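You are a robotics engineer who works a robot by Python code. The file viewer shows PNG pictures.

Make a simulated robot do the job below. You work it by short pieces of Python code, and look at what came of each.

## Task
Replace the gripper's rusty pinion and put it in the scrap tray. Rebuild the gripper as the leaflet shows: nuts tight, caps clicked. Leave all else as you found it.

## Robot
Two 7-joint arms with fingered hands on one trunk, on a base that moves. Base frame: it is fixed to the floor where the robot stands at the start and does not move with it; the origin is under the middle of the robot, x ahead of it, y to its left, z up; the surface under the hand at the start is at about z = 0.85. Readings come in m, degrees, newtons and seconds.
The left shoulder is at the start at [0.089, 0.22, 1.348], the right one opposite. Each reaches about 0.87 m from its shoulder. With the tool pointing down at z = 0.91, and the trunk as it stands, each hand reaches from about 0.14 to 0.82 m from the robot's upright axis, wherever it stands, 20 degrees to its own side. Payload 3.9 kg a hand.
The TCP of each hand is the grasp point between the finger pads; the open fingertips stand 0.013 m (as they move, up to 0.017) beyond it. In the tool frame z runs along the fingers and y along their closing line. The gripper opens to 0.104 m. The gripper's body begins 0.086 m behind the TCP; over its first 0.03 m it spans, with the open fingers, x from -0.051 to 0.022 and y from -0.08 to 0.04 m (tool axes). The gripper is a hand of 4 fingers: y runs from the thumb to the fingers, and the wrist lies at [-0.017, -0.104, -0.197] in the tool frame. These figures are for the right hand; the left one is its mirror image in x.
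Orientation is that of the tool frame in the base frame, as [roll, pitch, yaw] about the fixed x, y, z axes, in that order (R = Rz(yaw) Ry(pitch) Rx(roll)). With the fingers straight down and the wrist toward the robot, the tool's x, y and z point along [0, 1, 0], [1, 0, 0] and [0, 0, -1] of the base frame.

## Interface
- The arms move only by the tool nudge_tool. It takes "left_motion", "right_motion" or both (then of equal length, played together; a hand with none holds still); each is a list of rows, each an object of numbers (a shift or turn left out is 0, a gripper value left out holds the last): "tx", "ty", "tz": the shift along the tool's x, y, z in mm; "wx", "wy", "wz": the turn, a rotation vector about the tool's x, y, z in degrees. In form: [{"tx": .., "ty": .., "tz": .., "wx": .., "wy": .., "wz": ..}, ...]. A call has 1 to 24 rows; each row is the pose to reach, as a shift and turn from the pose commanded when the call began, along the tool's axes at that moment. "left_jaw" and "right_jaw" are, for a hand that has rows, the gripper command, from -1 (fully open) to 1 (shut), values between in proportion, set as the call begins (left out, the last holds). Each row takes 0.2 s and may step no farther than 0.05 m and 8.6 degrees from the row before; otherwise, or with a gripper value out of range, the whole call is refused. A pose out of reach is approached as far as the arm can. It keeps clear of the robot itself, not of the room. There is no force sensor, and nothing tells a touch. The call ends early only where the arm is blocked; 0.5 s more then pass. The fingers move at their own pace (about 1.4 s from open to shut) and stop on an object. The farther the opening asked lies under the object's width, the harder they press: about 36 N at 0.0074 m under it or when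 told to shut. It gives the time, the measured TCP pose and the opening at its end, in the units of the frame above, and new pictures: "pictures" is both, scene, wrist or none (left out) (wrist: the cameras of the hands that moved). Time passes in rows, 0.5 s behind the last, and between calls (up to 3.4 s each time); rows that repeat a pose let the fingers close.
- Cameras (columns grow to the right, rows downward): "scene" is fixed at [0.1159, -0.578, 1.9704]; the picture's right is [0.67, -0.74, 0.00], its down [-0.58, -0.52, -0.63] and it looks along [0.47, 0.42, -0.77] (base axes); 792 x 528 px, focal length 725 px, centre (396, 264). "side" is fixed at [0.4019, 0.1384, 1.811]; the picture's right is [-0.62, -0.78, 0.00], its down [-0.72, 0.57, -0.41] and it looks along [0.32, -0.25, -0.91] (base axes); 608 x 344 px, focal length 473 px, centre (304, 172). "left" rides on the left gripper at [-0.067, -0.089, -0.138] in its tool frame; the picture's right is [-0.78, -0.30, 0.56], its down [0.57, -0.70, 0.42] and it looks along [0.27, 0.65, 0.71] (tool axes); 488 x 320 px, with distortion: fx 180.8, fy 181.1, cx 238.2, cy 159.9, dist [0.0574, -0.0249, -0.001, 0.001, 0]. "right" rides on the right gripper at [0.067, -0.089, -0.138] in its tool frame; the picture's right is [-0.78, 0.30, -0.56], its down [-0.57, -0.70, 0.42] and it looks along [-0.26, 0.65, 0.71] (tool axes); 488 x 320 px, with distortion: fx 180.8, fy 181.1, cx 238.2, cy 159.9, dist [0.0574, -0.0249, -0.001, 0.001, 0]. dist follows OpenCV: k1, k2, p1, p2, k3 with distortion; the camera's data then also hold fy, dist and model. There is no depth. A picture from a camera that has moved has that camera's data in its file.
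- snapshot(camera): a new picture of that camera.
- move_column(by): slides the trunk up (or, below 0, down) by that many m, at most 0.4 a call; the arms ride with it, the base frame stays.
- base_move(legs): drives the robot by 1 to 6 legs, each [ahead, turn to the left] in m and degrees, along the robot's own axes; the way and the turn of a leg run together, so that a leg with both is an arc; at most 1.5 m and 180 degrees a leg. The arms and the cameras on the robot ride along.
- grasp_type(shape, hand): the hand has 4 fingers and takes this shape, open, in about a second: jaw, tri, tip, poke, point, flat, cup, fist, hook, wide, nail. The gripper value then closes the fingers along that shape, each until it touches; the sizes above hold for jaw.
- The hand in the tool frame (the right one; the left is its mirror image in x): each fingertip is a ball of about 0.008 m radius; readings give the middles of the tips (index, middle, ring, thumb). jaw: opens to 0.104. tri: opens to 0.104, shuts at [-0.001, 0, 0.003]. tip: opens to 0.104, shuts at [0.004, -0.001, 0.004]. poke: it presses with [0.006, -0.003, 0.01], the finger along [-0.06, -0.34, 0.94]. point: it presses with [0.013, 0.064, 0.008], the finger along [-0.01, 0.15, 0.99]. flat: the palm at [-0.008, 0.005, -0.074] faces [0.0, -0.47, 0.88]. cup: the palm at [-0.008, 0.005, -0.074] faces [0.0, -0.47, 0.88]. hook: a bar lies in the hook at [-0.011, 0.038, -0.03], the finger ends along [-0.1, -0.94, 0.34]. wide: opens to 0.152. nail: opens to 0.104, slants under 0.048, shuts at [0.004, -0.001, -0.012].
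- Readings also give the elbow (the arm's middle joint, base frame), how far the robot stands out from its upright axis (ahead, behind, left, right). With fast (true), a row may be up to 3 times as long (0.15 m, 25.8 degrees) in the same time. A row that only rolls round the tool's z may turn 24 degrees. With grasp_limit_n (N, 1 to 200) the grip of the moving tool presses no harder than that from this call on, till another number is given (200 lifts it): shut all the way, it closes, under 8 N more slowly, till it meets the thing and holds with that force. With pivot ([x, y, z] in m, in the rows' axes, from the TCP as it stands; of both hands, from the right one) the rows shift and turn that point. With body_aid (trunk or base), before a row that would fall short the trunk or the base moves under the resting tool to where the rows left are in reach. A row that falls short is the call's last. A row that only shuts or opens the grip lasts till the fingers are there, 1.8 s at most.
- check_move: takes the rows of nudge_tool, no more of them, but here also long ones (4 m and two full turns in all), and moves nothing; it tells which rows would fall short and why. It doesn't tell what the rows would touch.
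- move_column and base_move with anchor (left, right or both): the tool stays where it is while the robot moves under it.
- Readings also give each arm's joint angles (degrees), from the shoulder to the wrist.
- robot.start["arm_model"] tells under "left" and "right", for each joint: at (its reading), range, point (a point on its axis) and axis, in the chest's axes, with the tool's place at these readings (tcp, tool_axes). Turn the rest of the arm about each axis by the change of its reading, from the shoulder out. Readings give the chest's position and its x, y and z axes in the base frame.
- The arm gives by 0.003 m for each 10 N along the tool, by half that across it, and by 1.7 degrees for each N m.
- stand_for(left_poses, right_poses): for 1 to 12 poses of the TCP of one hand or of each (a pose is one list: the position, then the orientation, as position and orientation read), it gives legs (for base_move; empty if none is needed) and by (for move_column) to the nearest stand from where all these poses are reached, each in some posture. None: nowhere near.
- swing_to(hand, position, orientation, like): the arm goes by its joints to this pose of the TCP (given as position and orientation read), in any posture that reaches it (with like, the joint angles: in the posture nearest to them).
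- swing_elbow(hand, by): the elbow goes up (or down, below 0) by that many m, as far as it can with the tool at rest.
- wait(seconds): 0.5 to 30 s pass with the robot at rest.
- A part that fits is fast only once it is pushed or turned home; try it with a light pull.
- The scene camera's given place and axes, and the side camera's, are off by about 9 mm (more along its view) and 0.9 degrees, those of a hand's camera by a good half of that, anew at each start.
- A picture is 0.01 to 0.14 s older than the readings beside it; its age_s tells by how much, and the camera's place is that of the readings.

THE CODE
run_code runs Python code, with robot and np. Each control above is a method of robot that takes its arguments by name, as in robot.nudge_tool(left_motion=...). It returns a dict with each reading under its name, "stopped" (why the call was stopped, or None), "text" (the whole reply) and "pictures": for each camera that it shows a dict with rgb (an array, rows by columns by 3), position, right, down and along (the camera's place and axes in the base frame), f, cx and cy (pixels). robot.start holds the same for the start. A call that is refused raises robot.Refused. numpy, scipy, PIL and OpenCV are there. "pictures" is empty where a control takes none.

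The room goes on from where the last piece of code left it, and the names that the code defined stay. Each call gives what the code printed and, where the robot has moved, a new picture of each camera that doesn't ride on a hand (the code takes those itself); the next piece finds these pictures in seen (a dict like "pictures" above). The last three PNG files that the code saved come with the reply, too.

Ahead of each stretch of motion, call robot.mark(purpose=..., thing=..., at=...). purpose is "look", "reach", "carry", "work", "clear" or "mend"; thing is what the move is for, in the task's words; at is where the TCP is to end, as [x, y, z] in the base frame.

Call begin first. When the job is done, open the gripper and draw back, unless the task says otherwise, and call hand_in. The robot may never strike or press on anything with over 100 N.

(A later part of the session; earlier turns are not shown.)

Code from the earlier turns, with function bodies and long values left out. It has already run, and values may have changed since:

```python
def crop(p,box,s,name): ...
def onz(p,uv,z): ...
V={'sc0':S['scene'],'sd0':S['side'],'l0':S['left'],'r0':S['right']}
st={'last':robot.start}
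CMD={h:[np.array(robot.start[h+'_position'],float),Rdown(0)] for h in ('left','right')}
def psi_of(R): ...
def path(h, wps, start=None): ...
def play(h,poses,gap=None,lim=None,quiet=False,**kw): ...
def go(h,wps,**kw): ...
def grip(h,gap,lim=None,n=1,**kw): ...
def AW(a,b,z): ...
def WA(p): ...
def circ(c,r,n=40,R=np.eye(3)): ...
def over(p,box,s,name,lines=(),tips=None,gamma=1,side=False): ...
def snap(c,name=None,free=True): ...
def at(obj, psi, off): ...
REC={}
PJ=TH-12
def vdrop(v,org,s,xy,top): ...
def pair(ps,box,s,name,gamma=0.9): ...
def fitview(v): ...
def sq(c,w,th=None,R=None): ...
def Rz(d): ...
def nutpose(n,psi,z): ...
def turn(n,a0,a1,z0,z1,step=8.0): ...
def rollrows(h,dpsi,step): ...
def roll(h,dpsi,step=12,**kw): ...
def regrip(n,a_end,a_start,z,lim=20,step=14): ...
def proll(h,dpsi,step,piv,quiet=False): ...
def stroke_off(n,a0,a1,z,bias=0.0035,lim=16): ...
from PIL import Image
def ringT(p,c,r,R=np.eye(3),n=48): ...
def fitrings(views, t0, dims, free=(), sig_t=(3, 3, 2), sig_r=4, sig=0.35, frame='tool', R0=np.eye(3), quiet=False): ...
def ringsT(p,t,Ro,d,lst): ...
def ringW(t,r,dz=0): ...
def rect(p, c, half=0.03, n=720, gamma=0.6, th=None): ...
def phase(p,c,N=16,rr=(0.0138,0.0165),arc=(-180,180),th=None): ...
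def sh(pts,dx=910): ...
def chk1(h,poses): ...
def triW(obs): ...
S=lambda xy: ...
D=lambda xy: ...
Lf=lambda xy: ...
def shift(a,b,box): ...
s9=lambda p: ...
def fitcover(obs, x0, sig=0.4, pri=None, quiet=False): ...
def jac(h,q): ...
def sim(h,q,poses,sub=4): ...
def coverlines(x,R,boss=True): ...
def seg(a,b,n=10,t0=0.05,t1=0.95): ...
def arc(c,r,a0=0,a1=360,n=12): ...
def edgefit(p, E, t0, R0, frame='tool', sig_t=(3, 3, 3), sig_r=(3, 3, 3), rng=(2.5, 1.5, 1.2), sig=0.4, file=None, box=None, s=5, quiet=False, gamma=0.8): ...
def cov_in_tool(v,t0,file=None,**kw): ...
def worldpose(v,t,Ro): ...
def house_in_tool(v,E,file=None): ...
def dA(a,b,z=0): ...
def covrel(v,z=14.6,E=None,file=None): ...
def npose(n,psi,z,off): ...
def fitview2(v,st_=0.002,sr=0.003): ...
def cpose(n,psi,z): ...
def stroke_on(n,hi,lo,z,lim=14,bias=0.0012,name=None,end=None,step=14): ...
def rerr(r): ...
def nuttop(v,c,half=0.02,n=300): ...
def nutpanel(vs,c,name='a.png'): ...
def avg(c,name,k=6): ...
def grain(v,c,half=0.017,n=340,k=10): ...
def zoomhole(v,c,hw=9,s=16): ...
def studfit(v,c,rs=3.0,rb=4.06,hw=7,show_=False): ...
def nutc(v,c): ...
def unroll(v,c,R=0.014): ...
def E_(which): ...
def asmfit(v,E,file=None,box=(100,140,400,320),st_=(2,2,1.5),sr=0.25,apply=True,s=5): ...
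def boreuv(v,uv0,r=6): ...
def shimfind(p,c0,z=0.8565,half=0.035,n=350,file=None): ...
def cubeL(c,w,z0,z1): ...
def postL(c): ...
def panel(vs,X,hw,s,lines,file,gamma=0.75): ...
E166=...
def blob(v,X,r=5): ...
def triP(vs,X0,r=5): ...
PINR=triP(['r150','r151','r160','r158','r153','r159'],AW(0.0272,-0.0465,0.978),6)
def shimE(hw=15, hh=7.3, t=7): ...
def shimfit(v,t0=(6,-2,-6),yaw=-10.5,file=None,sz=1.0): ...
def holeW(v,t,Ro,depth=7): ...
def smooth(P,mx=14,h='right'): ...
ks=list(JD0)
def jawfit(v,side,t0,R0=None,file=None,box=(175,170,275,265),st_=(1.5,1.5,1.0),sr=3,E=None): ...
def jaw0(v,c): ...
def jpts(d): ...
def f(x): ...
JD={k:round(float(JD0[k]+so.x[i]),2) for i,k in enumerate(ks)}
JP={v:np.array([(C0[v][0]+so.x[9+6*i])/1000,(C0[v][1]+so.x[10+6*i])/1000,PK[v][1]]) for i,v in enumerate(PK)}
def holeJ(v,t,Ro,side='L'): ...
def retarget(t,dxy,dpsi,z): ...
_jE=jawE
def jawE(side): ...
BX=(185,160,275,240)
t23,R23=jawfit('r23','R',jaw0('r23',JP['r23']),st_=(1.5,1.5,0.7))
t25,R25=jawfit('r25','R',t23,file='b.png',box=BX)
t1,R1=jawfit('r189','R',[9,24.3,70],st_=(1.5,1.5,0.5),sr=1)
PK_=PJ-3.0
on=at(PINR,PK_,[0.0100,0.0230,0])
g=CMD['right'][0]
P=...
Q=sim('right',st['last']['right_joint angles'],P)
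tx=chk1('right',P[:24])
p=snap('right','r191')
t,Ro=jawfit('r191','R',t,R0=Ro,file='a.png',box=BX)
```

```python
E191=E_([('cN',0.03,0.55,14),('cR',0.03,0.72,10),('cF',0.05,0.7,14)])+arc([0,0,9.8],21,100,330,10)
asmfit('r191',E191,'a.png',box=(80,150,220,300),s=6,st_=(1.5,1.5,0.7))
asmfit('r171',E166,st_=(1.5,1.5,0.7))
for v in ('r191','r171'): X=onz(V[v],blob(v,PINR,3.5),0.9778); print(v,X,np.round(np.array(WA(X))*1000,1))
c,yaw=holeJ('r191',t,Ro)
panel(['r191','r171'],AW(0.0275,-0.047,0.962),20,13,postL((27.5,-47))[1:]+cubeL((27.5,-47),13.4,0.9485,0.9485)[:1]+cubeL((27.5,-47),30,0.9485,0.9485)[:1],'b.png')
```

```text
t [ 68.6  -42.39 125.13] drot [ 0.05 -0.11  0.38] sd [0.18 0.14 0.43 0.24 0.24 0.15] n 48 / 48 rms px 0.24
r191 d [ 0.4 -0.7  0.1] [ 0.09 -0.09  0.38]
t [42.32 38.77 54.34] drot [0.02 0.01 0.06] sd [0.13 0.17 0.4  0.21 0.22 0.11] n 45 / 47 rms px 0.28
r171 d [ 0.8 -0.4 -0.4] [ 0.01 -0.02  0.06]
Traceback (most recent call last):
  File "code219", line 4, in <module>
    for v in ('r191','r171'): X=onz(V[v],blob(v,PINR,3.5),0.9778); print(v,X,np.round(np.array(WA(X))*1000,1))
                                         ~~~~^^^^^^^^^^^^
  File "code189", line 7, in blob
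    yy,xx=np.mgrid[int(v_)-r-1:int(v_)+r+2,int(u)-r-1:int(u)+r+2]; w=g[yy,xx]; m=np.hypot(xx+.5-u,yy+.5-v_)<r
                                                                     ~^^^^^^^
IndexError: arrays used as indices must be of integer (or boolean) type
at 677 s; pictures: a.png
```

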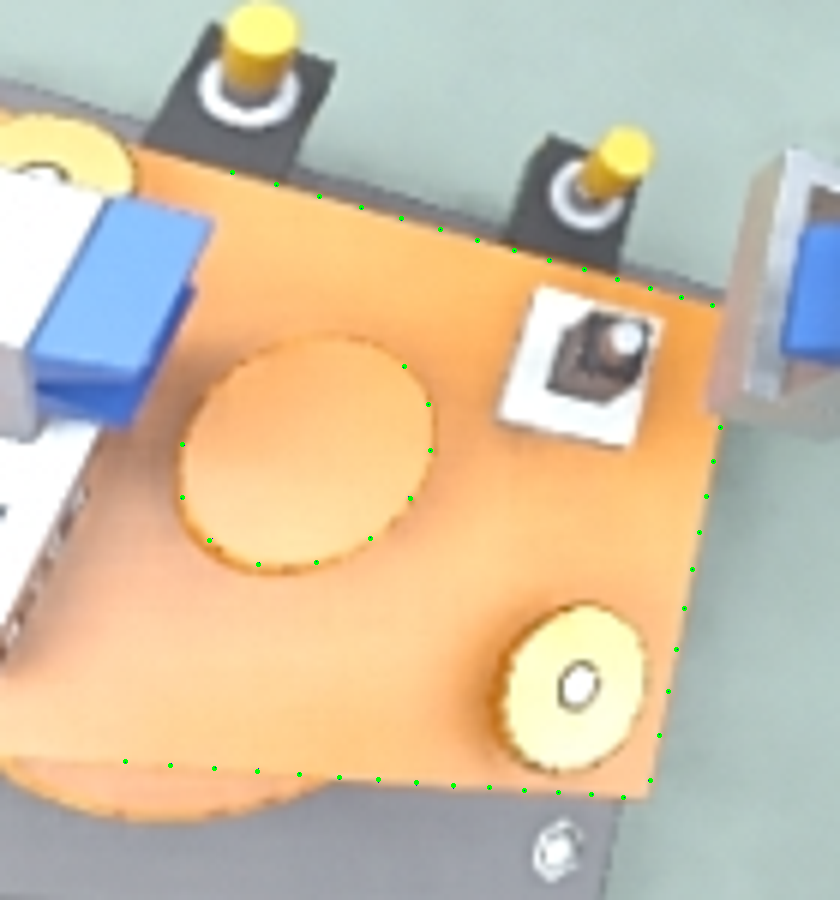

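```python
for v in ('r191','r171'): X=onz(V[v],blob(v,PINR,3 if v=='r191' else 4),0.9778); print(v,X,np.round(np.array(WA(X))*1000,1))
c,yaw=holeJ('r191',t,Ro)
panel(['r191','r171'],AW(0.0275,-0.047,0.962),20,13,postL((27.5,-47))[1:]+cubeL((27.5,-47),13.4,0.9485,0.9485)[:1]+cubeL((27.5,-47),30,0.9485,0.9485)[:1],'b.png')
```

```text
r191 [ 0.6156 -0.2553  0.9778] [ 27.2 -46.7 977.8]
r171 [ 0.6141 -0.2558  0.9778] [ 25.8 -47.3 977.8]
hole bottom [ 0.6343 -0.2838  0.9964] A [ 48.7 -73.1 996.4] yaw -0.0 axis in A [ 0.011 -0.002  1.   ]
r191 [161, 189]; r171 [201, 183];
at 677 s; pictures: b.png
```

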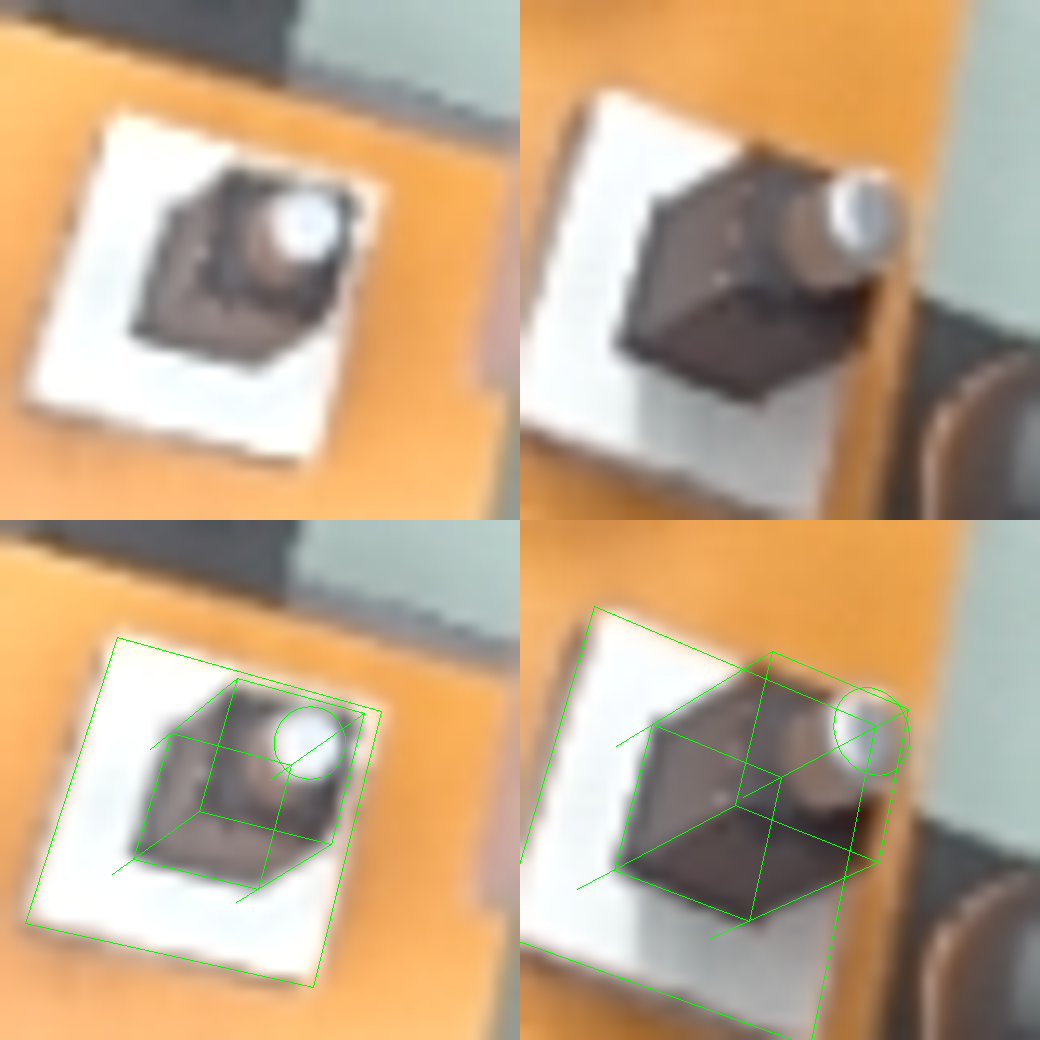

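```python
g,R1=retarget(t,dA(-21.5,26.2),0,1.063); g0=CMD['right'][0]
go('right',[([g[0]+0.003,g[1]-0.004,1.065],R1,0.011),([g[0],g[1],1.060],R1,0.004),([g[0],g[1],1.0435],R1,0.003)])
p=snap('right','r192'); E192=E_([('cN',0.03,0.6,14),('cR',0.03,0.3,6),('cF',0.4,0.75,10)])+arc([0,0,9.8],21,100,330,10)
asmfit('r192',E192,'a.png',box=(100,150,300,320),s=5,st_=(1.5,1.5,0.7)); t,Ro=jawfit('r192','R',t,R0=Ro); c,yaw=holeJ('r192',t,Ro)
over(p,(180,165,245,225),12,'b.png',postL((27.2,-46.9))[1:]+cubeL((27.2,-46.9),30,0.9485,0.9485)[:1],side=True,gamma=0.7)
```

```text
t 679.6 right pos [ 0.5906 -0.2571  1.0436] psi -20.9 | err mm [ 0.5 -0.5  0.1] deg [-0.2  0.2 -0. ] gap 0.0158 stopped None
   tips [[7.4, 12.8, 4.8], [-11.5, -2.7, -56.9], [-30.1, -3.6, -64.6], [1.2, -18.8, 3.4]] q [85.4, 77.5, -108.8, 118.7, 42.1, -56.8, 102.6]
t [ 48.44 -15.49 102.18] drot [-0.02  0.08  0.3 ] sd [0.23 0.16 0.46 0.23 0.23 0.18] n 36 / 40 rms px 0.17
r192 d [ 0.9  0.2 -0.1] [-0.07  0.05  0.3 ]
t [ 9.89 22.94 69.75] drot [0.43 0.43 3.59] sd [0.21 0.36 0.67 0.22 0.33 0.39] n 55 / 61 rms px 0.32
hole bottom [ 0.6159 -0.2556  0.9736] A [ 27.5 -47.  973.6] yaw -3.8 axis in A [ 0.019 -0.009  1.   ]
at 680 s; pictures: scene, side, a.png, b.png
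```

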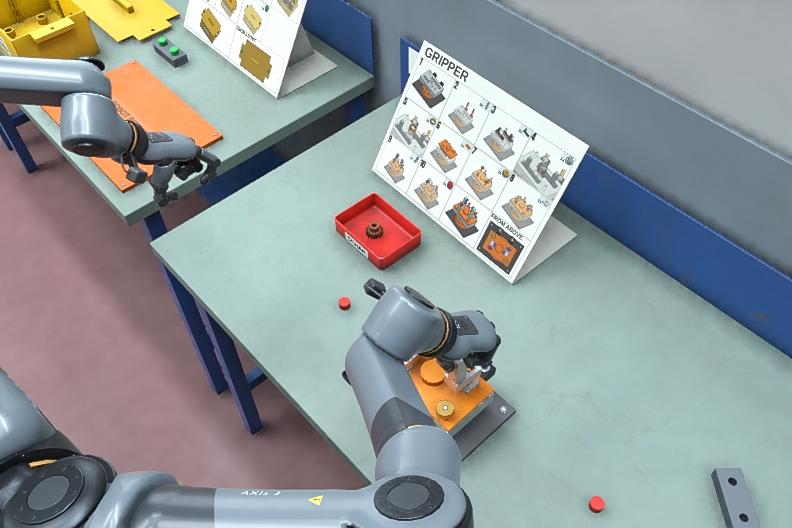

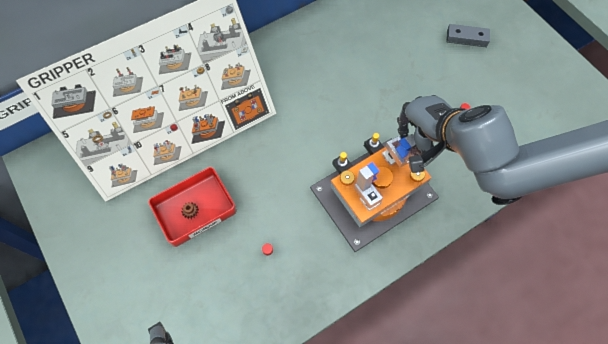

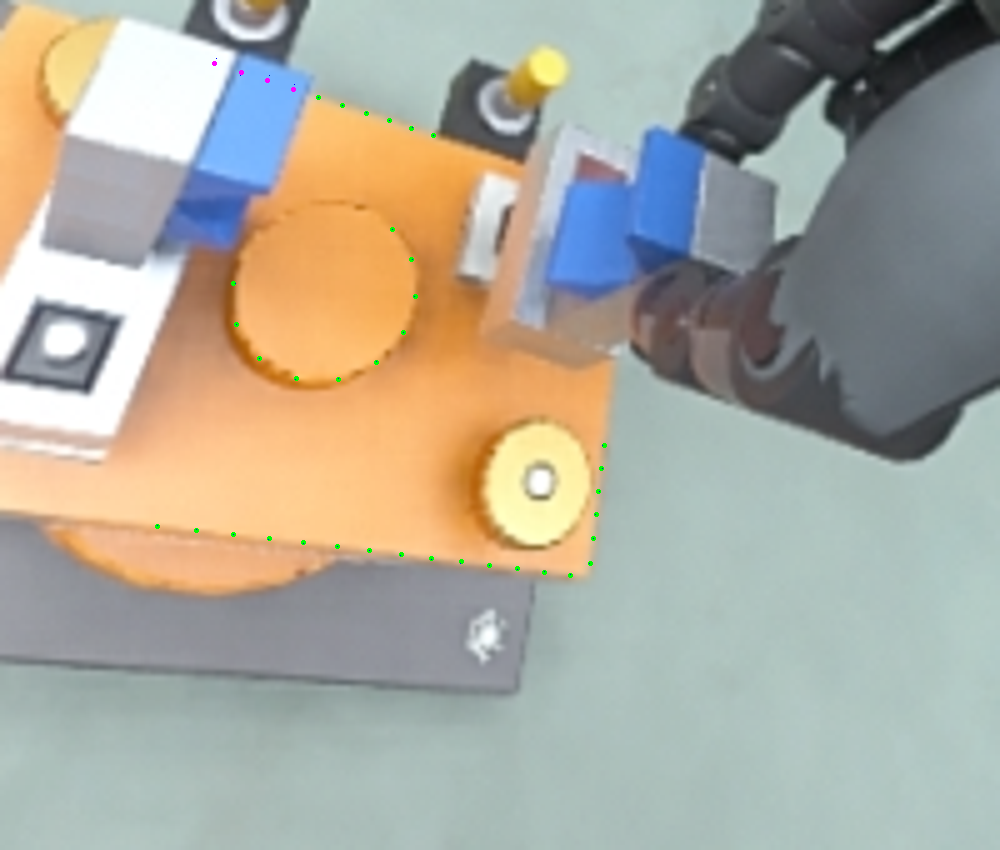

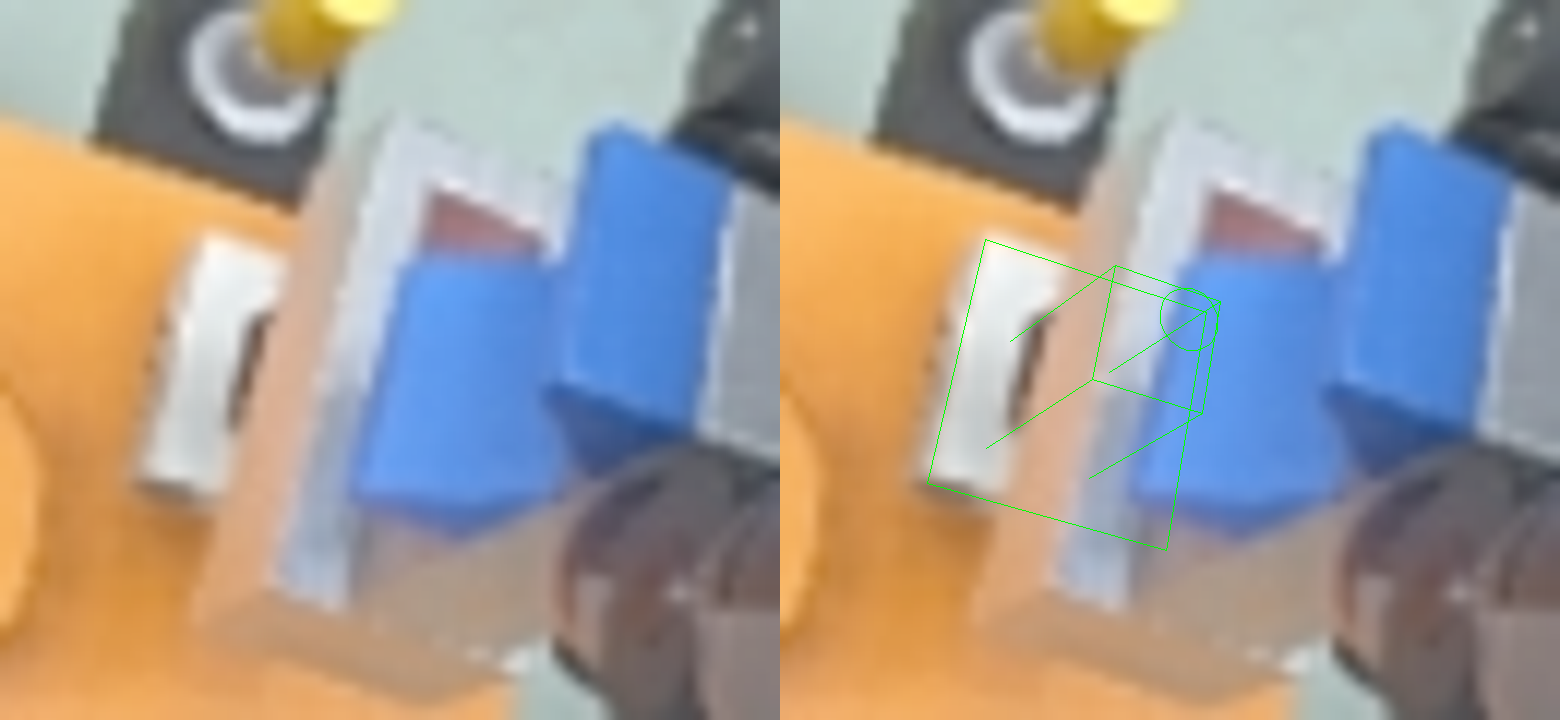

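```python
t,Ro=jawfit('r192','R',t,R0=Ro); c,yaw=holeJ('r192',t,Ro)
cA=np.array(WA(c))*1000; d=np.clip([27.2-cA[0],-46.9-cA[1]],-1,1)
g,R1=retarget(t,dA(*d),-yaw*0.75,1.0425)
r=go('right',[(g,R1,0.003),([g[0],g[1],1.0345],R1,0.002)])
p=snap('right','r193'); asmfit('r193',E192,st_=(1.5,1.5,0.7)); t,Ro=jawfit('r193','R',t,R0=Ro); t,Ro=jawfit('r193','R',t,R0=Ro,file='a.png',box=BX); c,yaw=holeJ('r193',t,Ro)
```

```text
t [ 9.78 22.89 69.8 ] drot [ 0.04 -0.22  0.  ] sd [0.21 0.36 0.67 0.22 0.35 0.38] n 54 / 61 rms px 0.31
hole bottom [ 0.6158 -0.2557  0.9736] A [ 27.5 -47.1 973.6] yaw -3.8 axis in A [ 0.02  -0.006  1.   ]
t 681.0 right pos [ 0.5908 -0.2565  1.0349] psi -18.0 | err mm [0.8 1.2 0.4] deg [0.1 0.2 0.1] gap 0.0157 stopped None
   tips [[7.4, 12.8, 4.8], [-11.5, -2.7, -56.9], [-30.1, -3.6, -64.6], [-0.1, -18.5, 2.6]] q [86.4, 77.7, -111.5, 118.3, 40.3, -53.2, 101.9]
t [ 49.13 -13.8   92.81] drot [-0.01 -0.04  0.38] sd [0.26 0.17 0.5  0.23 0.22 0.18] n 36 / 40 rms px 0.18
r193 d [ 1.2  0.1 -0.5] [ 0.04 -0.    0.38]
t [ 9.29 22.66 70.33] drot [ 0.36 -0.48 -1.62] sd [0.2  0.37 0.71 0.22 0.35 0.38] n 58 / 61 rms px 0.26
t [ 9.28 22.73 70.58] drot [ 0.05  0.04 -0.11] sd [0.2  0.37 0.68 0.21 0.35 0.38] n 58 / 61 rms px 0.27
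hole bottom [ 0.6162 -0.2552  0.9633] A [ 27.7 -46.5 963.3] yaw 0.9 axis in A [ 0.027 -0.002  1.   ]
at 681 s; pictures: scene, side, a.png
```

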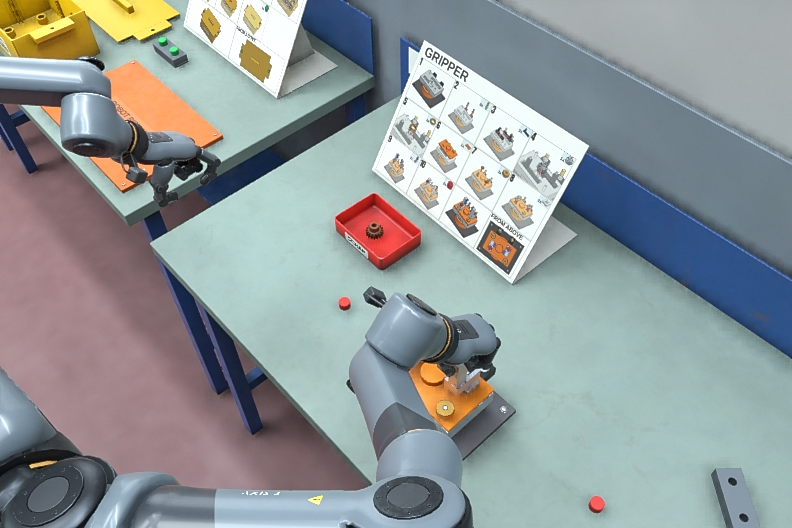

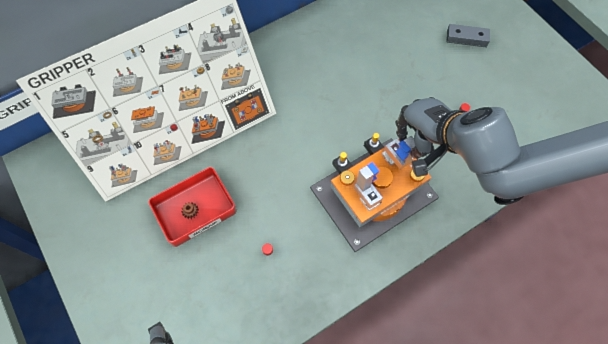

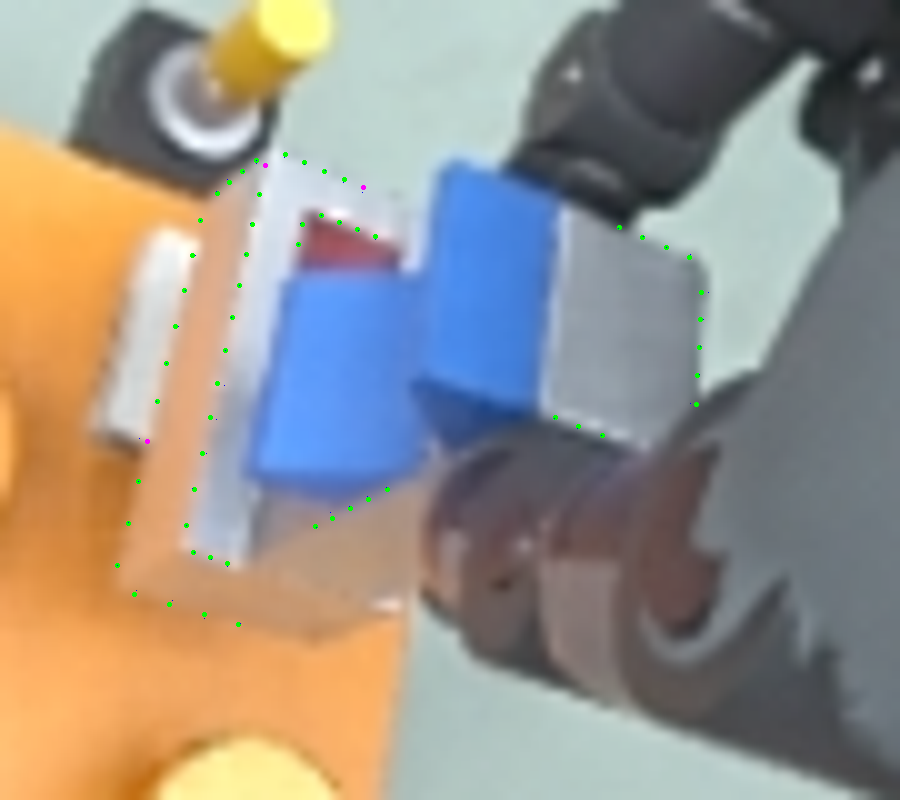

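```python
g=CMD['right'][0]+dA(-1.2,-0.2)
r=go('right',[([g[0],g[1],1.022],None,0.0035),([g[0],g[1],1.018],None,0.002)])
p=snap('right','r194'); asmfit('r194',E192,st_=(1.5,1.5,0.7)); t,Ro=jawfit('r194','R',t,R0=Ro); t,Ro=jawfit('r194','R',t,R0=Ro); c,yaw=holeJ('r194',t,Ro)
pair([p,V['r24']],(180,150,270,235),8.5,'b.png',1)
```

```text
t 682.5 right pos [ 0.5893 -0.2558  1.0195] psi -18.0 | err mm [0.6 1.9 1.5] deg [ 0.1 -0.1  0.1] gap 0.0164 stopped None
   tips [[7.4, 12.8, 4.8], [-11.5, -2.7, -56.9], [-30.1, -3.6, -64.6], [-0.1, -18.5, 2.6]] q [84.3, 76.6, -111.5, 117.2, 37.7, -52.6, 103.7]
t [ 49.08 -12.25  78.24] drot [0.   0.11 0.38] sd [0.26 0.17 0.46 0.23 0.23 0.17] n 36 / 40 rms px 0.26
r194 d [ 1.3 -0.3  0.3] [-0.11  0.03  0.38]
t [ 9.56 24.29 69.1 ] drot [-1.49  0.41  0.13] sd [0.22 0.47 0.85 0.21 0.39 0.41] n 55 / 61 rms px 0.27
t [ 9.54 24.05 68.65] drot [ 0.01 -0.25 -0.  ] sd [0.2  0.39 0.68 0.2  0.36 0.4 ] n 57 / 61 rms px 0.30
hole bottom [ 0.616  -0.2548  0.9508] A [ 27.5 -46.1 950.8] yaw 0.8 axis in A [-0.003  0.002  1.   ]
at 683 s; pictures: scene, side, b.png
```

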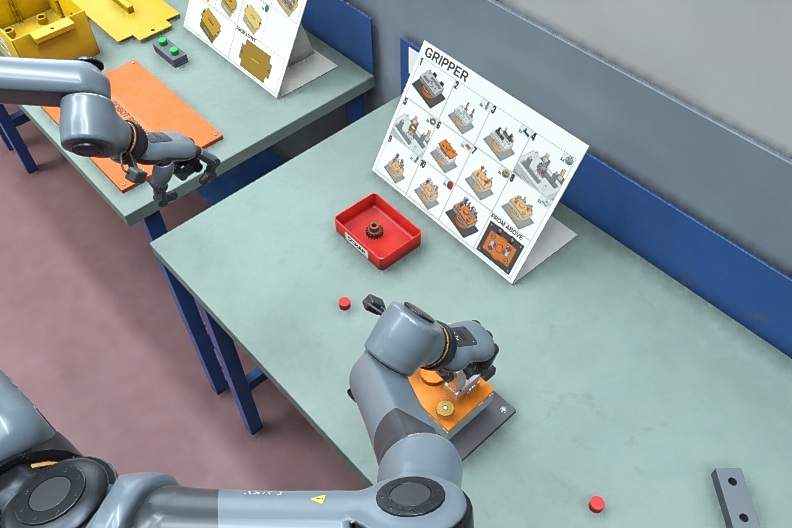

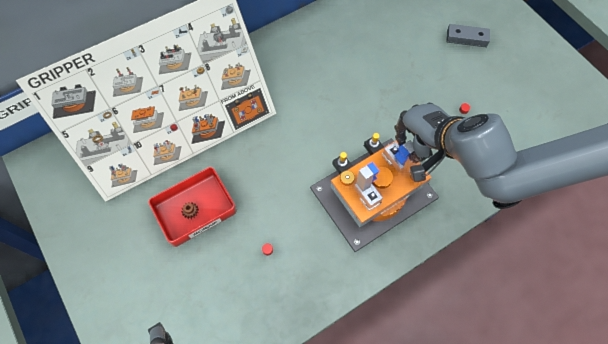

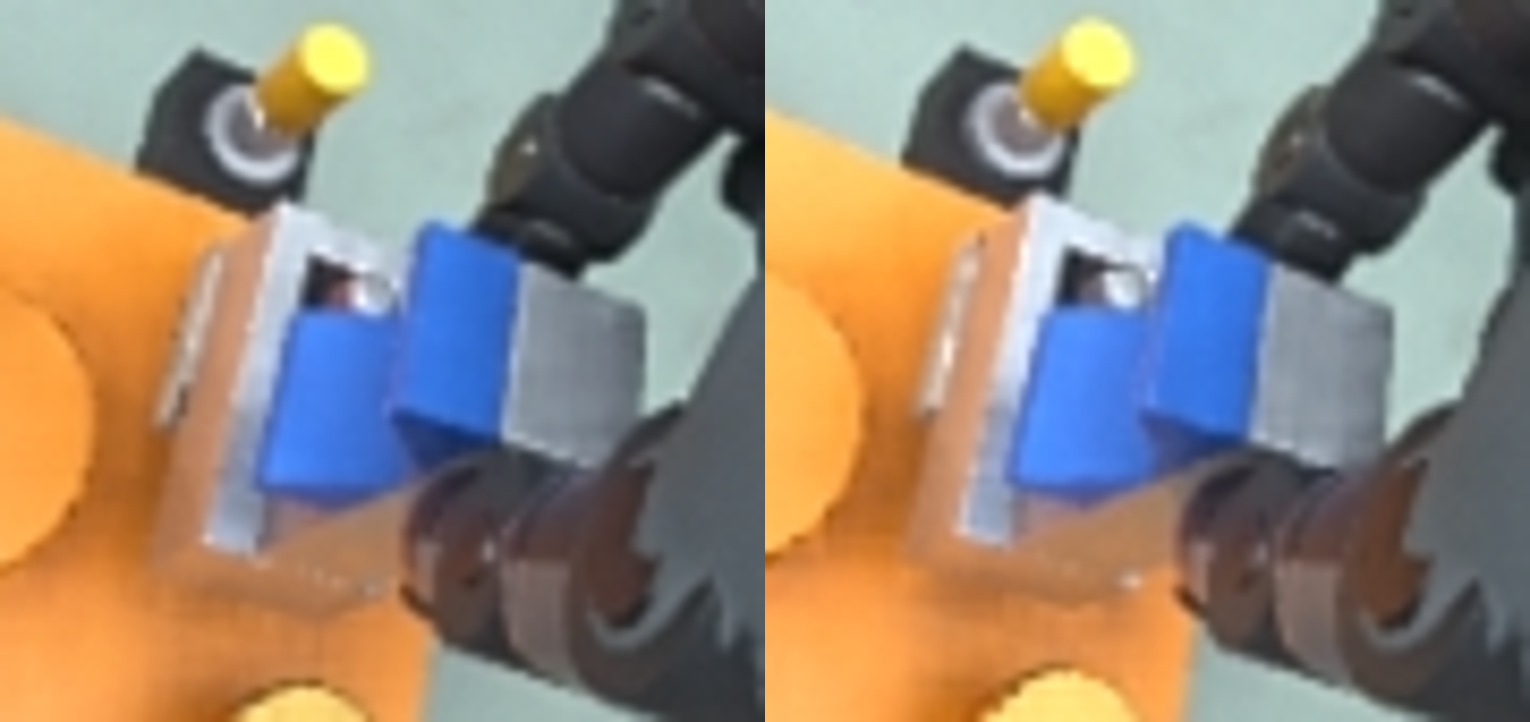

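```python
for v in ['r%d'%i for i in range(2,15)]:
    if v in V: q=V[v]; print(v,np.round(q['right_'][0],4),round(psi_of(q['right_'][1]),1),np.round(q['right_'][2][[0,1,3]]*1000,1).tolist())
pair([V[v] for v in ['r3','r4','r5','r8']],(190,140,290,250),3.9,'a.png')
pair([V[v] for v in ['r10','r11','r12','r14']],(190,140,290,250),3.9,'b.png')
def capfind(p,c0,half=0.03,n=300):
    im=rect(p,[c0[0],c0[1],0.8625],half,n,gamma=1,th=0); return im
sc=snap('scene','sc195'); sd=snap('side','sd195')
Image.fromarray(np.hstack([capfind(q,c0) for c0 in ([0.62,-0.511],[0.64,0.05]) for q in (sc,sd)])).save('c.png')
p0=CMD['right'][0]; tb=REC['capR_tab'][0]
for mid,pm in [([0.60,-0.33,1.07],10),([0.60,-0.30,1.07],45),([0.61,-0.42,1.06],0)]:
    P=path('right',[([p0[0],p0[1],1.058],None,0.0135),(mid,pm,0.03),([tb[0],tb[1],0.97],76,0.03),([tb[0],tb[1],0.89],76,0.02)])
    Q=sim('right',st['last']['right_joint angles'],P); print(len(P),np.round(Q[-1]),'min|q6|',np.abs(Q[:,5]).min().round(),np.abs(np.diff(Q,axis=0)).max(0).round(0))
```

```text
r2 [ 0.6237 -0.2571  1.0574] 76.0 [[9.2, 27.1, 3.8], [-11.0, 28.3, 4.5], [-0.2, -30.4, 3.8]]
r3 [ 0.6159 -0.2561  0.9816] 75.9 [[9.2, 27.1, 3.8], [-11.0, 28.3, 4.5], [-0.2, -30.4, 3.8]]
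r4 [ 0.6162 -0.2552  0.9823] 75.9 [[8.7, 13.8, 3.4], [-11.2, 16.4, 2.8], [0.4, -17.3, 2.0]]
r5 [ 0.6163 -0.2559  1.0074] 75.9 [[8.0, 14.3, 4.4], [-11.8, 13.2, 3.8], [1.2, -14.0, 1.4]]
r6 [ 0.6196 -0.5106  0.8859] -19.7 [[8.0, 14.3, 4.4], [-11.8, 13.2, 3.8], [0.2, -14.8, 1.6]]
r7 [ 0.6197 -0.5118  0.8639] -20.3 [[8.0, 14.3, 4.4], [-10.5, 12.8, 3.7], [0.5, -14.7, 2.1]]
r8 [ 0.6196 -0.512   0.8639] -20.3 [[8.7, 25.6, 3.8], [-11.0, 26.3, 4.4], [0.3, -27.0, 3.2]]
r9 [ 0.5732 -0.1569  1.0509] -101.0 [[9.6, 27.9, 3.6], [-11.0, 27.9, 4.1], [-0.1, -29.0, 2.8]]
r10 [ 0.5735 -0.1556  0.9817] -100.9 [[9.6, 27.9, 3.6], [-11.0, 27.9, 4.1], [-0.1, -29.0, 2.8]]
r11 [ 0.5725 -0.1571  0.9808] -101.0 [[8.5, 15.1, 4.0], [-10.1, 18.2, 2.4], [0.7, -16.5, 1.6]]
r12 [ 0.5721 -0.1574  1.007 ] -100.9 [[7.2, 10.2, 3.5], [-10.8, 13.5, 2.4], [-0.3, -12.0, 1.9]]
r13 [0.639  0.0496 0.8851] -4.9 [[7.2, 10.2, 3.5], [-10.8, 13.5, 2.4], [0.2, -12.3, 2.1]]
r14 [0.6395 0.0499 0.8633] -5.0 [[9.3, 26.9, 4.4], [-10.5, 25.3, 2.8], [0.4, -27.3, 2.6]]
20 [   624.   -232.   7072.  -2742.   4072.   -805. -10138.] min|q6| 21.0 [ 1854.   274.  6920.  3832.  2862.  1419. 10370.]
23 [    19.   -288.   8430.    480. -10901.   1456.  -3355.] min|q6| 22.0 [  948.   504.  8542.   929. 10981.  1493.  3244.]
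23 [ 754.   30. -296.  778. -155.  859. 1501.] min|q6| 21.0 [ 484. 1154.  761.  461.  366.  659.  721.]
at 683 s; pictures: a.png, b.png, c.png
```

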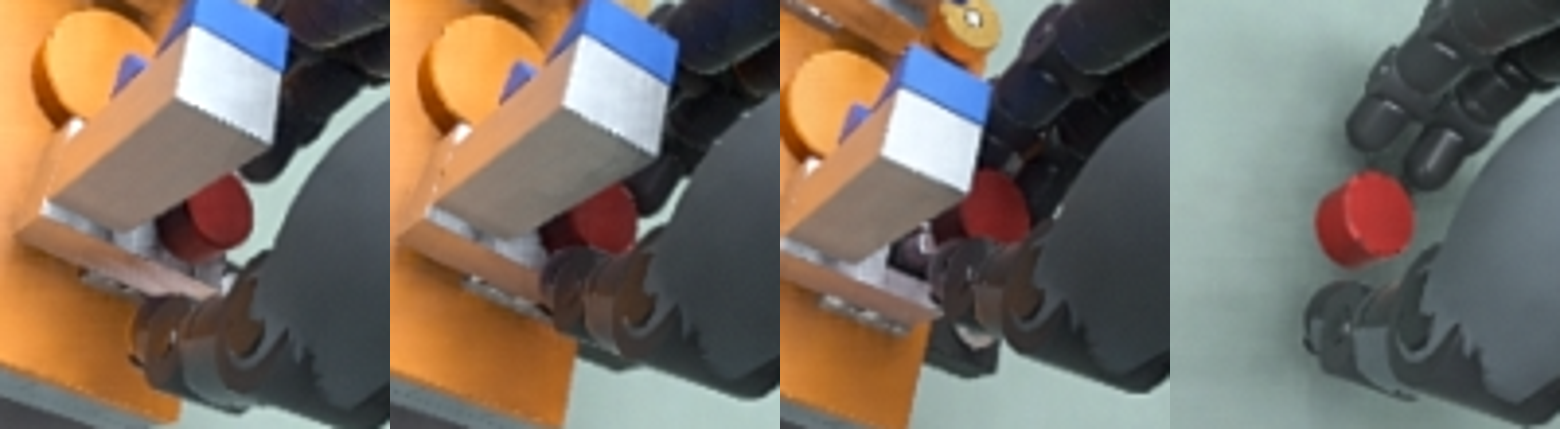

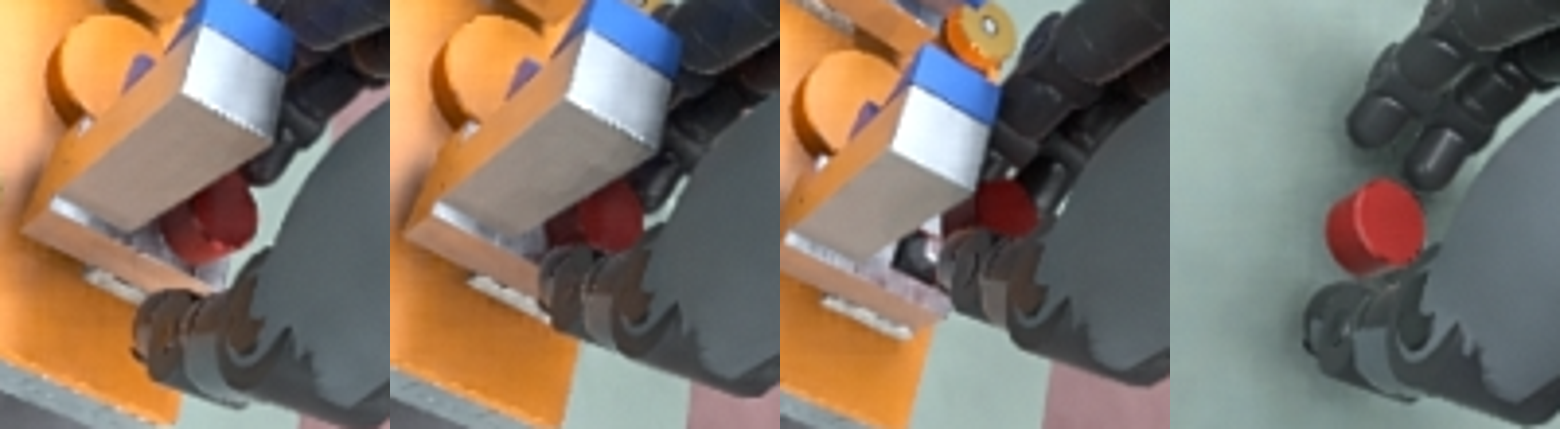

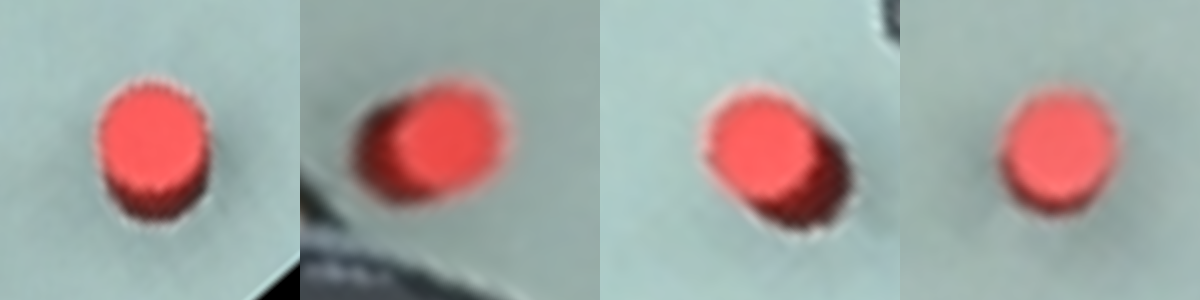

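```python
CAPR=np.array([0.6228,-0.5118,0.8625]); CAPL=np.array([0.6414,0.0478,0.8625])
def rates(q,P):
    Q=sim('right',q,P); D_=np.abs(np.diff(np.vstack([Q[:1],Q]),axis=0)); return Q,'n %d end %s min|q6| %d max %s sum %d'%(len(P),np.round(Q[-1]).astype(int).tolist(),np.abs(Q[:,5]).min(),D_.max(0).round().astype(int).tolist(),D_.sum())
for pk in (-30,-18,0,20,40):
    g=at(CAPR,pk,[-0.0015,0,0])
    P1=path('right',[([p0[0],p0[1],1.058],None,0.0135),([0.60,-0.40,1.05],(pk-18)/2,0.03),([g[0],g[1],0.97],pk,0.03),([g[0],g[1],0.8635],pk,0.02)])
    Q1,s1=rates(st['last']['right_joint angles'],P1); print(pk,'pick',s1)
    if np.abs(Q1).max()>200: continue
    for pm in (pk,30,55):
        P2=path('right',[([g[0],g[1],0.96],pk,0.02),([0.62,-0.40,1.05],pm,0.022),([0.622,-0.257,1.057],76,0.022),([0.616,-0.255,1.0],76,0.015)],start=P1[-1])
        print('     carry',pm,rates(Q1[-1],P2)[1])
```

```text
-30 pick n 19 end [60, 68, -112, 69, 36, -21, 103] min|q6| 20 max [3, 3, 1, 6, 2, 3, 3] sum 216
     carry -30 n 29 end [74, 66, -88, 79, 134, -50, -69] min|q6| 20 max [4, 3, 7, 4, 16, 6, 21] sum 558
     carry 30 n 24 end [76, 66, -91, 78, 137, -50, -70] min|q6| 10 max [7, 3, 9, 3, 21, 6, 25] sum 535
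     carry 55 n 27 end [74, 66, -89, 79, 134, -50, -69] min|q6| 7 max [9, 3, 14, 3, 31, 8, 38] sum 554
-18 pick n 19 end [56, 69, -107, 67, 36, -12, 90] min|q6| 11 max [3, 3, 2, 6, 3, 4, 4] sum 257
     carry -18 n 28 end [74, 66, -88, 79, 134, -50, -69] min|q6| 13 max [4, 3, 7, 4, 15, 6, 20] sum 547
     carry 30 n 23 end [76, 66, -91, 78, 137, -50, -70] min|q6| 7 max [9, 3, 11, 4, 24, 6, 29] sum 521
     carry 55 n 25 end [106, 44, -168, 77, 46, 50, 48] min|q6| 6 max [16, 12, 29, 4, 13, 18, 15] sum 434
0 pick n 19 end [62, 67, -109, 65, 105, -6, 9] min|q6| 4 max [5, 4, 5, 7, 26, 5, 26] sum 370
     carry 0 n 26 end [76, 66, -91, 78, 136, -50, -70] min|q6| 4 max [7, 3, 9, 4, 16, 5, 20] sum 581
     carry 30 n 23 end [73, 66, -86, 79, 133, -51, -68] min|q6| 4 max [5, 3, 5, 3, 4, 4, 9] sum 332
     carry 55 n 23 end [70, 66, -82, 79, 129, -52, -67] min|q6| 4 max [6, 3, 14, 3, 11, 7, 22] sum 336
20 pick n 19 end [52, 62, -80, 45, 138, -32, -55] min|q6| 15 max [10, 4, 13, 12, 23, 7, 27] sum 535
     carry 20 n 23 end [74, 66, -88, 79, 134, -50, -69] min|q6| 22 max [4, 4, 5, 6, 9, 5, 15] sum 448
     carry 30 n 23 end [72, 66, -86, 79, 132, -51, -68] min|q6| 28 max [3, 3, 3, 5, 4, 4, 8] sum 304
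     carry 55 n 23 end [71, 66, -83, 79, 130, -52, -67] min|q6| 29 max [2, 3, 2, 5, 1, 3, 3] sum 180
40 pick n 19 end [4387, 748, -1630, 796, -861, 257, 901] min|q6| 18 max [4347, 698, 1600, 761, 961, 318, 973] sum 10417
at 683 s; pictures: none, as the robot has not moved
```

```python
for pk in (20,25):
  g=at(CAPR,pk,[-0.0015,0,0])
  for mid,z2 in [([0.60,-0.36,1.06],0.97),([0.60,-0.38,1.07],1.04),([0.605,-0.40,1.08],1.05)]:
    P1=path('right',[([p0[0],p0[1],1.058],None,0.0135),(mid,pk-2,0.03),([g[0],g[1]+0.005,z2],pk,0.028),([g[0],g[1],0.8635],pk,0.025)])
    print(pk,mid,rates(st['last']['right_joint angles'],P1)[1])
```

```text
20 [0.6, -0.36, 1.06] n 20 end [52, 62, -81, 45, 139, -31, -56] min|q6| 18 max [6, 4, 6, 8, 20, 8, 25] sum 530
20 [0.6, -0.38, 1.07] n 21 end [53, 62, -84, 44, 142, -31, -58] min|q6| 23 max [4, 5, 4, 8, 22, 8, 27] sum 529
20 [0.605, -0.4, 1.08] n 20 end [53, 61, -85, 44, 143, -31, -58] min|q6| 25 max [5, 5, 4, 8, 24, 9, 29] sum 525
25 [0.6, -0.36, 1.06] n 21 end [52, 58, -79, 38, 142, -38, -65] min|q6| 21 max [5, 5, 5, 8, 22, 7, 26] sum 556
25 [0.6, -0.38, 1.07] n 22 end [53, 58, -82, 37, 146, -38, -67] min|q6| 23 max [4, 5, 4, 8, 22, 8, 27] sum 559
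25 [0.605, -0.4, 1.08] n 21 end [54, 58, -83, 37, 146, -38, -67] min|q6| 24 max [4, 6, 5, 9, 22, 8, 28] sum 558
at 683 s; pictures: none, as the robot has not moved
```

```python
pk=20; g=at(CAPR,pk,[-0.0015,-0.0005,0])
P=smooth(path('right',[([p0[0],p0[1],1.058],None,0.0135),([0.60,-0.38,1.07],pk-2,0.03),([g[0],g[1]+0.003,1.03],pk,0.028)]),16)
P2=path('right',[([g[0],g[1],0.90],pk,0.022),([g[0],g[1],0.884],pk,0.01)],start=P[-1])
tx=chk1('right',P); print(len(P),tx); assert tx.startswith('every')
robot.mark(purpose='clear',thing='right jaw',at=[float(p0[0]),float(p0[1]),1.058])
play('right',[(p0+[0,0,0.0007],CMD['right'][1])]*3+P[:3],gap=0.040,quiet=True); snap('right','r195')
robot.mark(purpose='reach',thing='right cap',at=[float(g[0]),float(g[1]),0.8635])
play('right',P[3:],quiet=True)
st['last']=robot.grasp_type(shape='tri',hand='right')
play('right',P2,gap=0.034); p=snap('right','r196')
over(p,(200,160,280,240),8,'a.png',[circ(CAPR,0.0108),circ(CAPR-[0,0,0.013],0.0108)],side=True)
crop(V['r195'],(90,120,330,320),4,'b.png')
```

```text
15 every row is in reach
t 691.2 right pos [ 0.6249 -0.5109  0.8842] psi 20.0 | err mm [ 2.1 -0.7  0.2] deg [-0.2 -0.2  0. ] gap 0.034 stopped None
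   tips [[8.6, 25.0, 4.4], [-10.8, 24.8, 3.7], [-30.3, -6.6, -53.4], [0.0, -25.0, 3.3]] q [55.5, 65.3, -86.1, 50.0, 140.8, -30.3, -53.9]
at 691 s; pictures: scene, side, a.png, b.png
```

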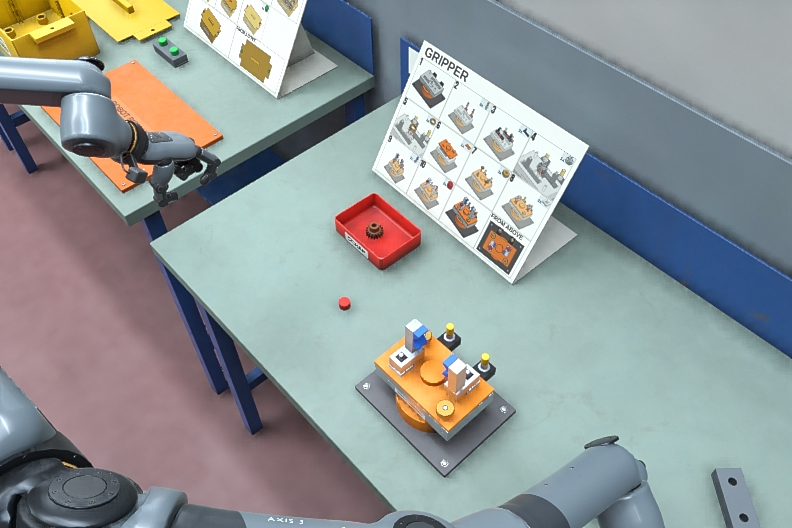

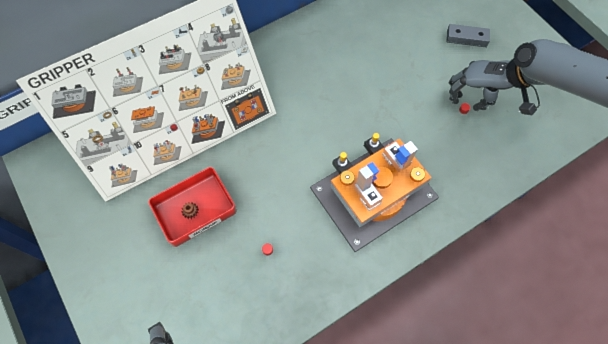

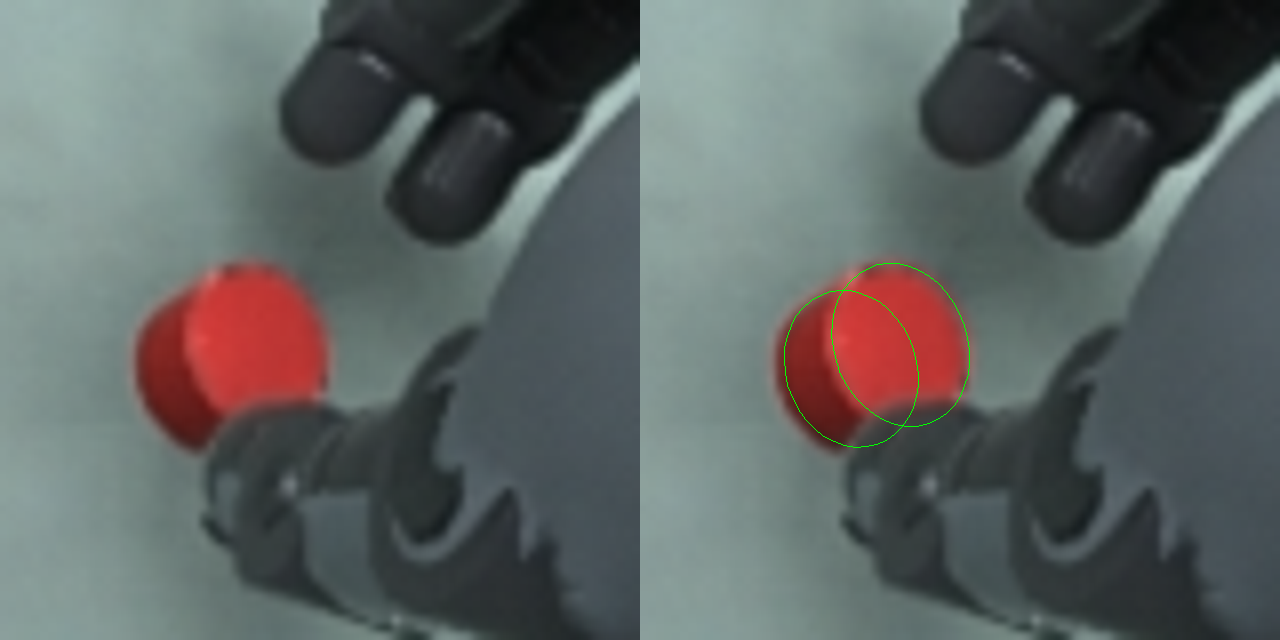

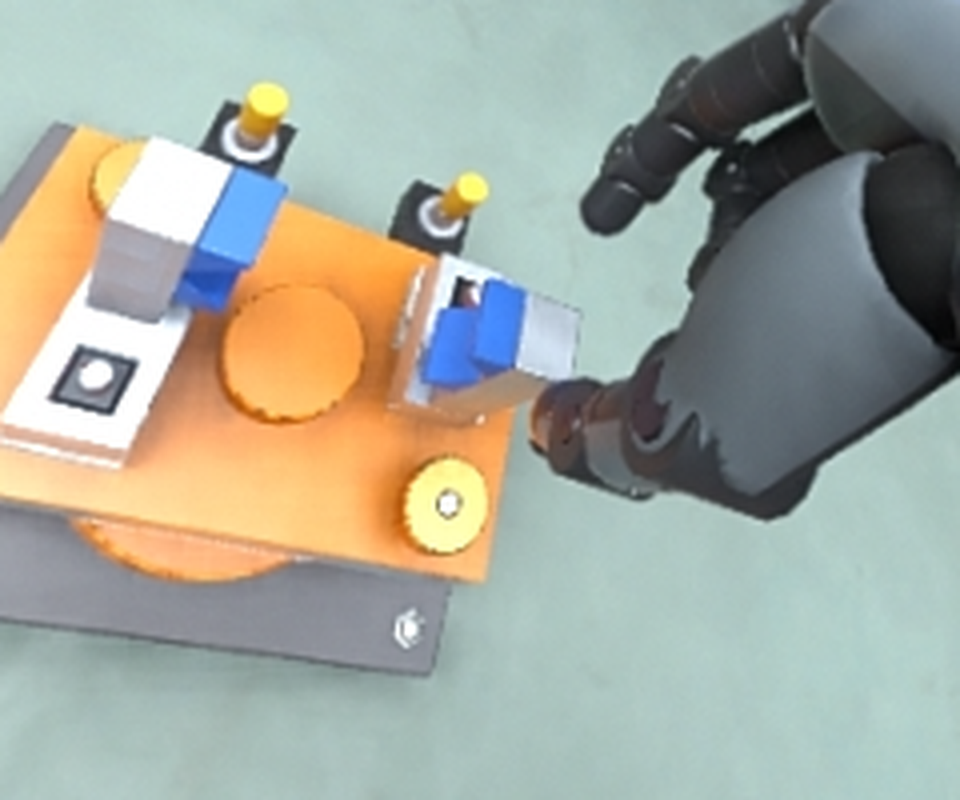

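```python
CR,CH=11.0,13.5
def capE(top=(-20,200),bot=(-80,10),r=None,h=None,ntop=16):
    r=r or CR; h=h or CH
    return arc([0,0,0],r,top[0],top[1],ntop)+(arc([0,0,h],r,bot[0],bot[1],8) if bot else [])
def capfit(v,t0,E=None,file=None,sz=0.5,sr=1.0,sxy=2,box=(215,170,265,220)):
    return edgefit(V[v],E or capE(),t0,np.eye(3),sig_t=(sxy,sxy,sz),sig_r=(sr,sr,0.01),rng=(1.8,1.2,1.0),file=file,box=box,s=15,gamma=0.7)
for r_,h_ in [(10.8,13),(11,13.5),(11.2,14),(11,14.5)]:
    t,Ro=capfit('r196',[-1,-2,21.5],capE((-70,190),(-60,30),r_,h_),file='a.png',box=(208,178,258,228))
```

```text
t [-0.27 -2.2  21.16] drot [ 0.05 -0.1  -0.  ] sd [0.29 0.41 0.63 0.88 0.83 0.01] n 24 / 24 rms px 0.35
t [-0.62 -1.97 21.49] drot [-0.09 -0.24 -0.  ] sd [0.24 0.33 0.48 0.87 0.8  0.01] n 24 / 24 rms px 0.24
t [-0.99 -1.91 21.6 ] drot [ 0.16 -0.15  0.  ] sd [0.24 0.33 0.48 0.87 0.79 0.01] n 24 / 24 rms px 0.17
t [-0.76 -1.77 21.66] drot [-0.22 -0.96 -0.  ] sd [0.26 0.35 0.51 0.89 0.98 0.01] n 24 / 24 rms px 0.27
at 691 s; pictures: a.png
```

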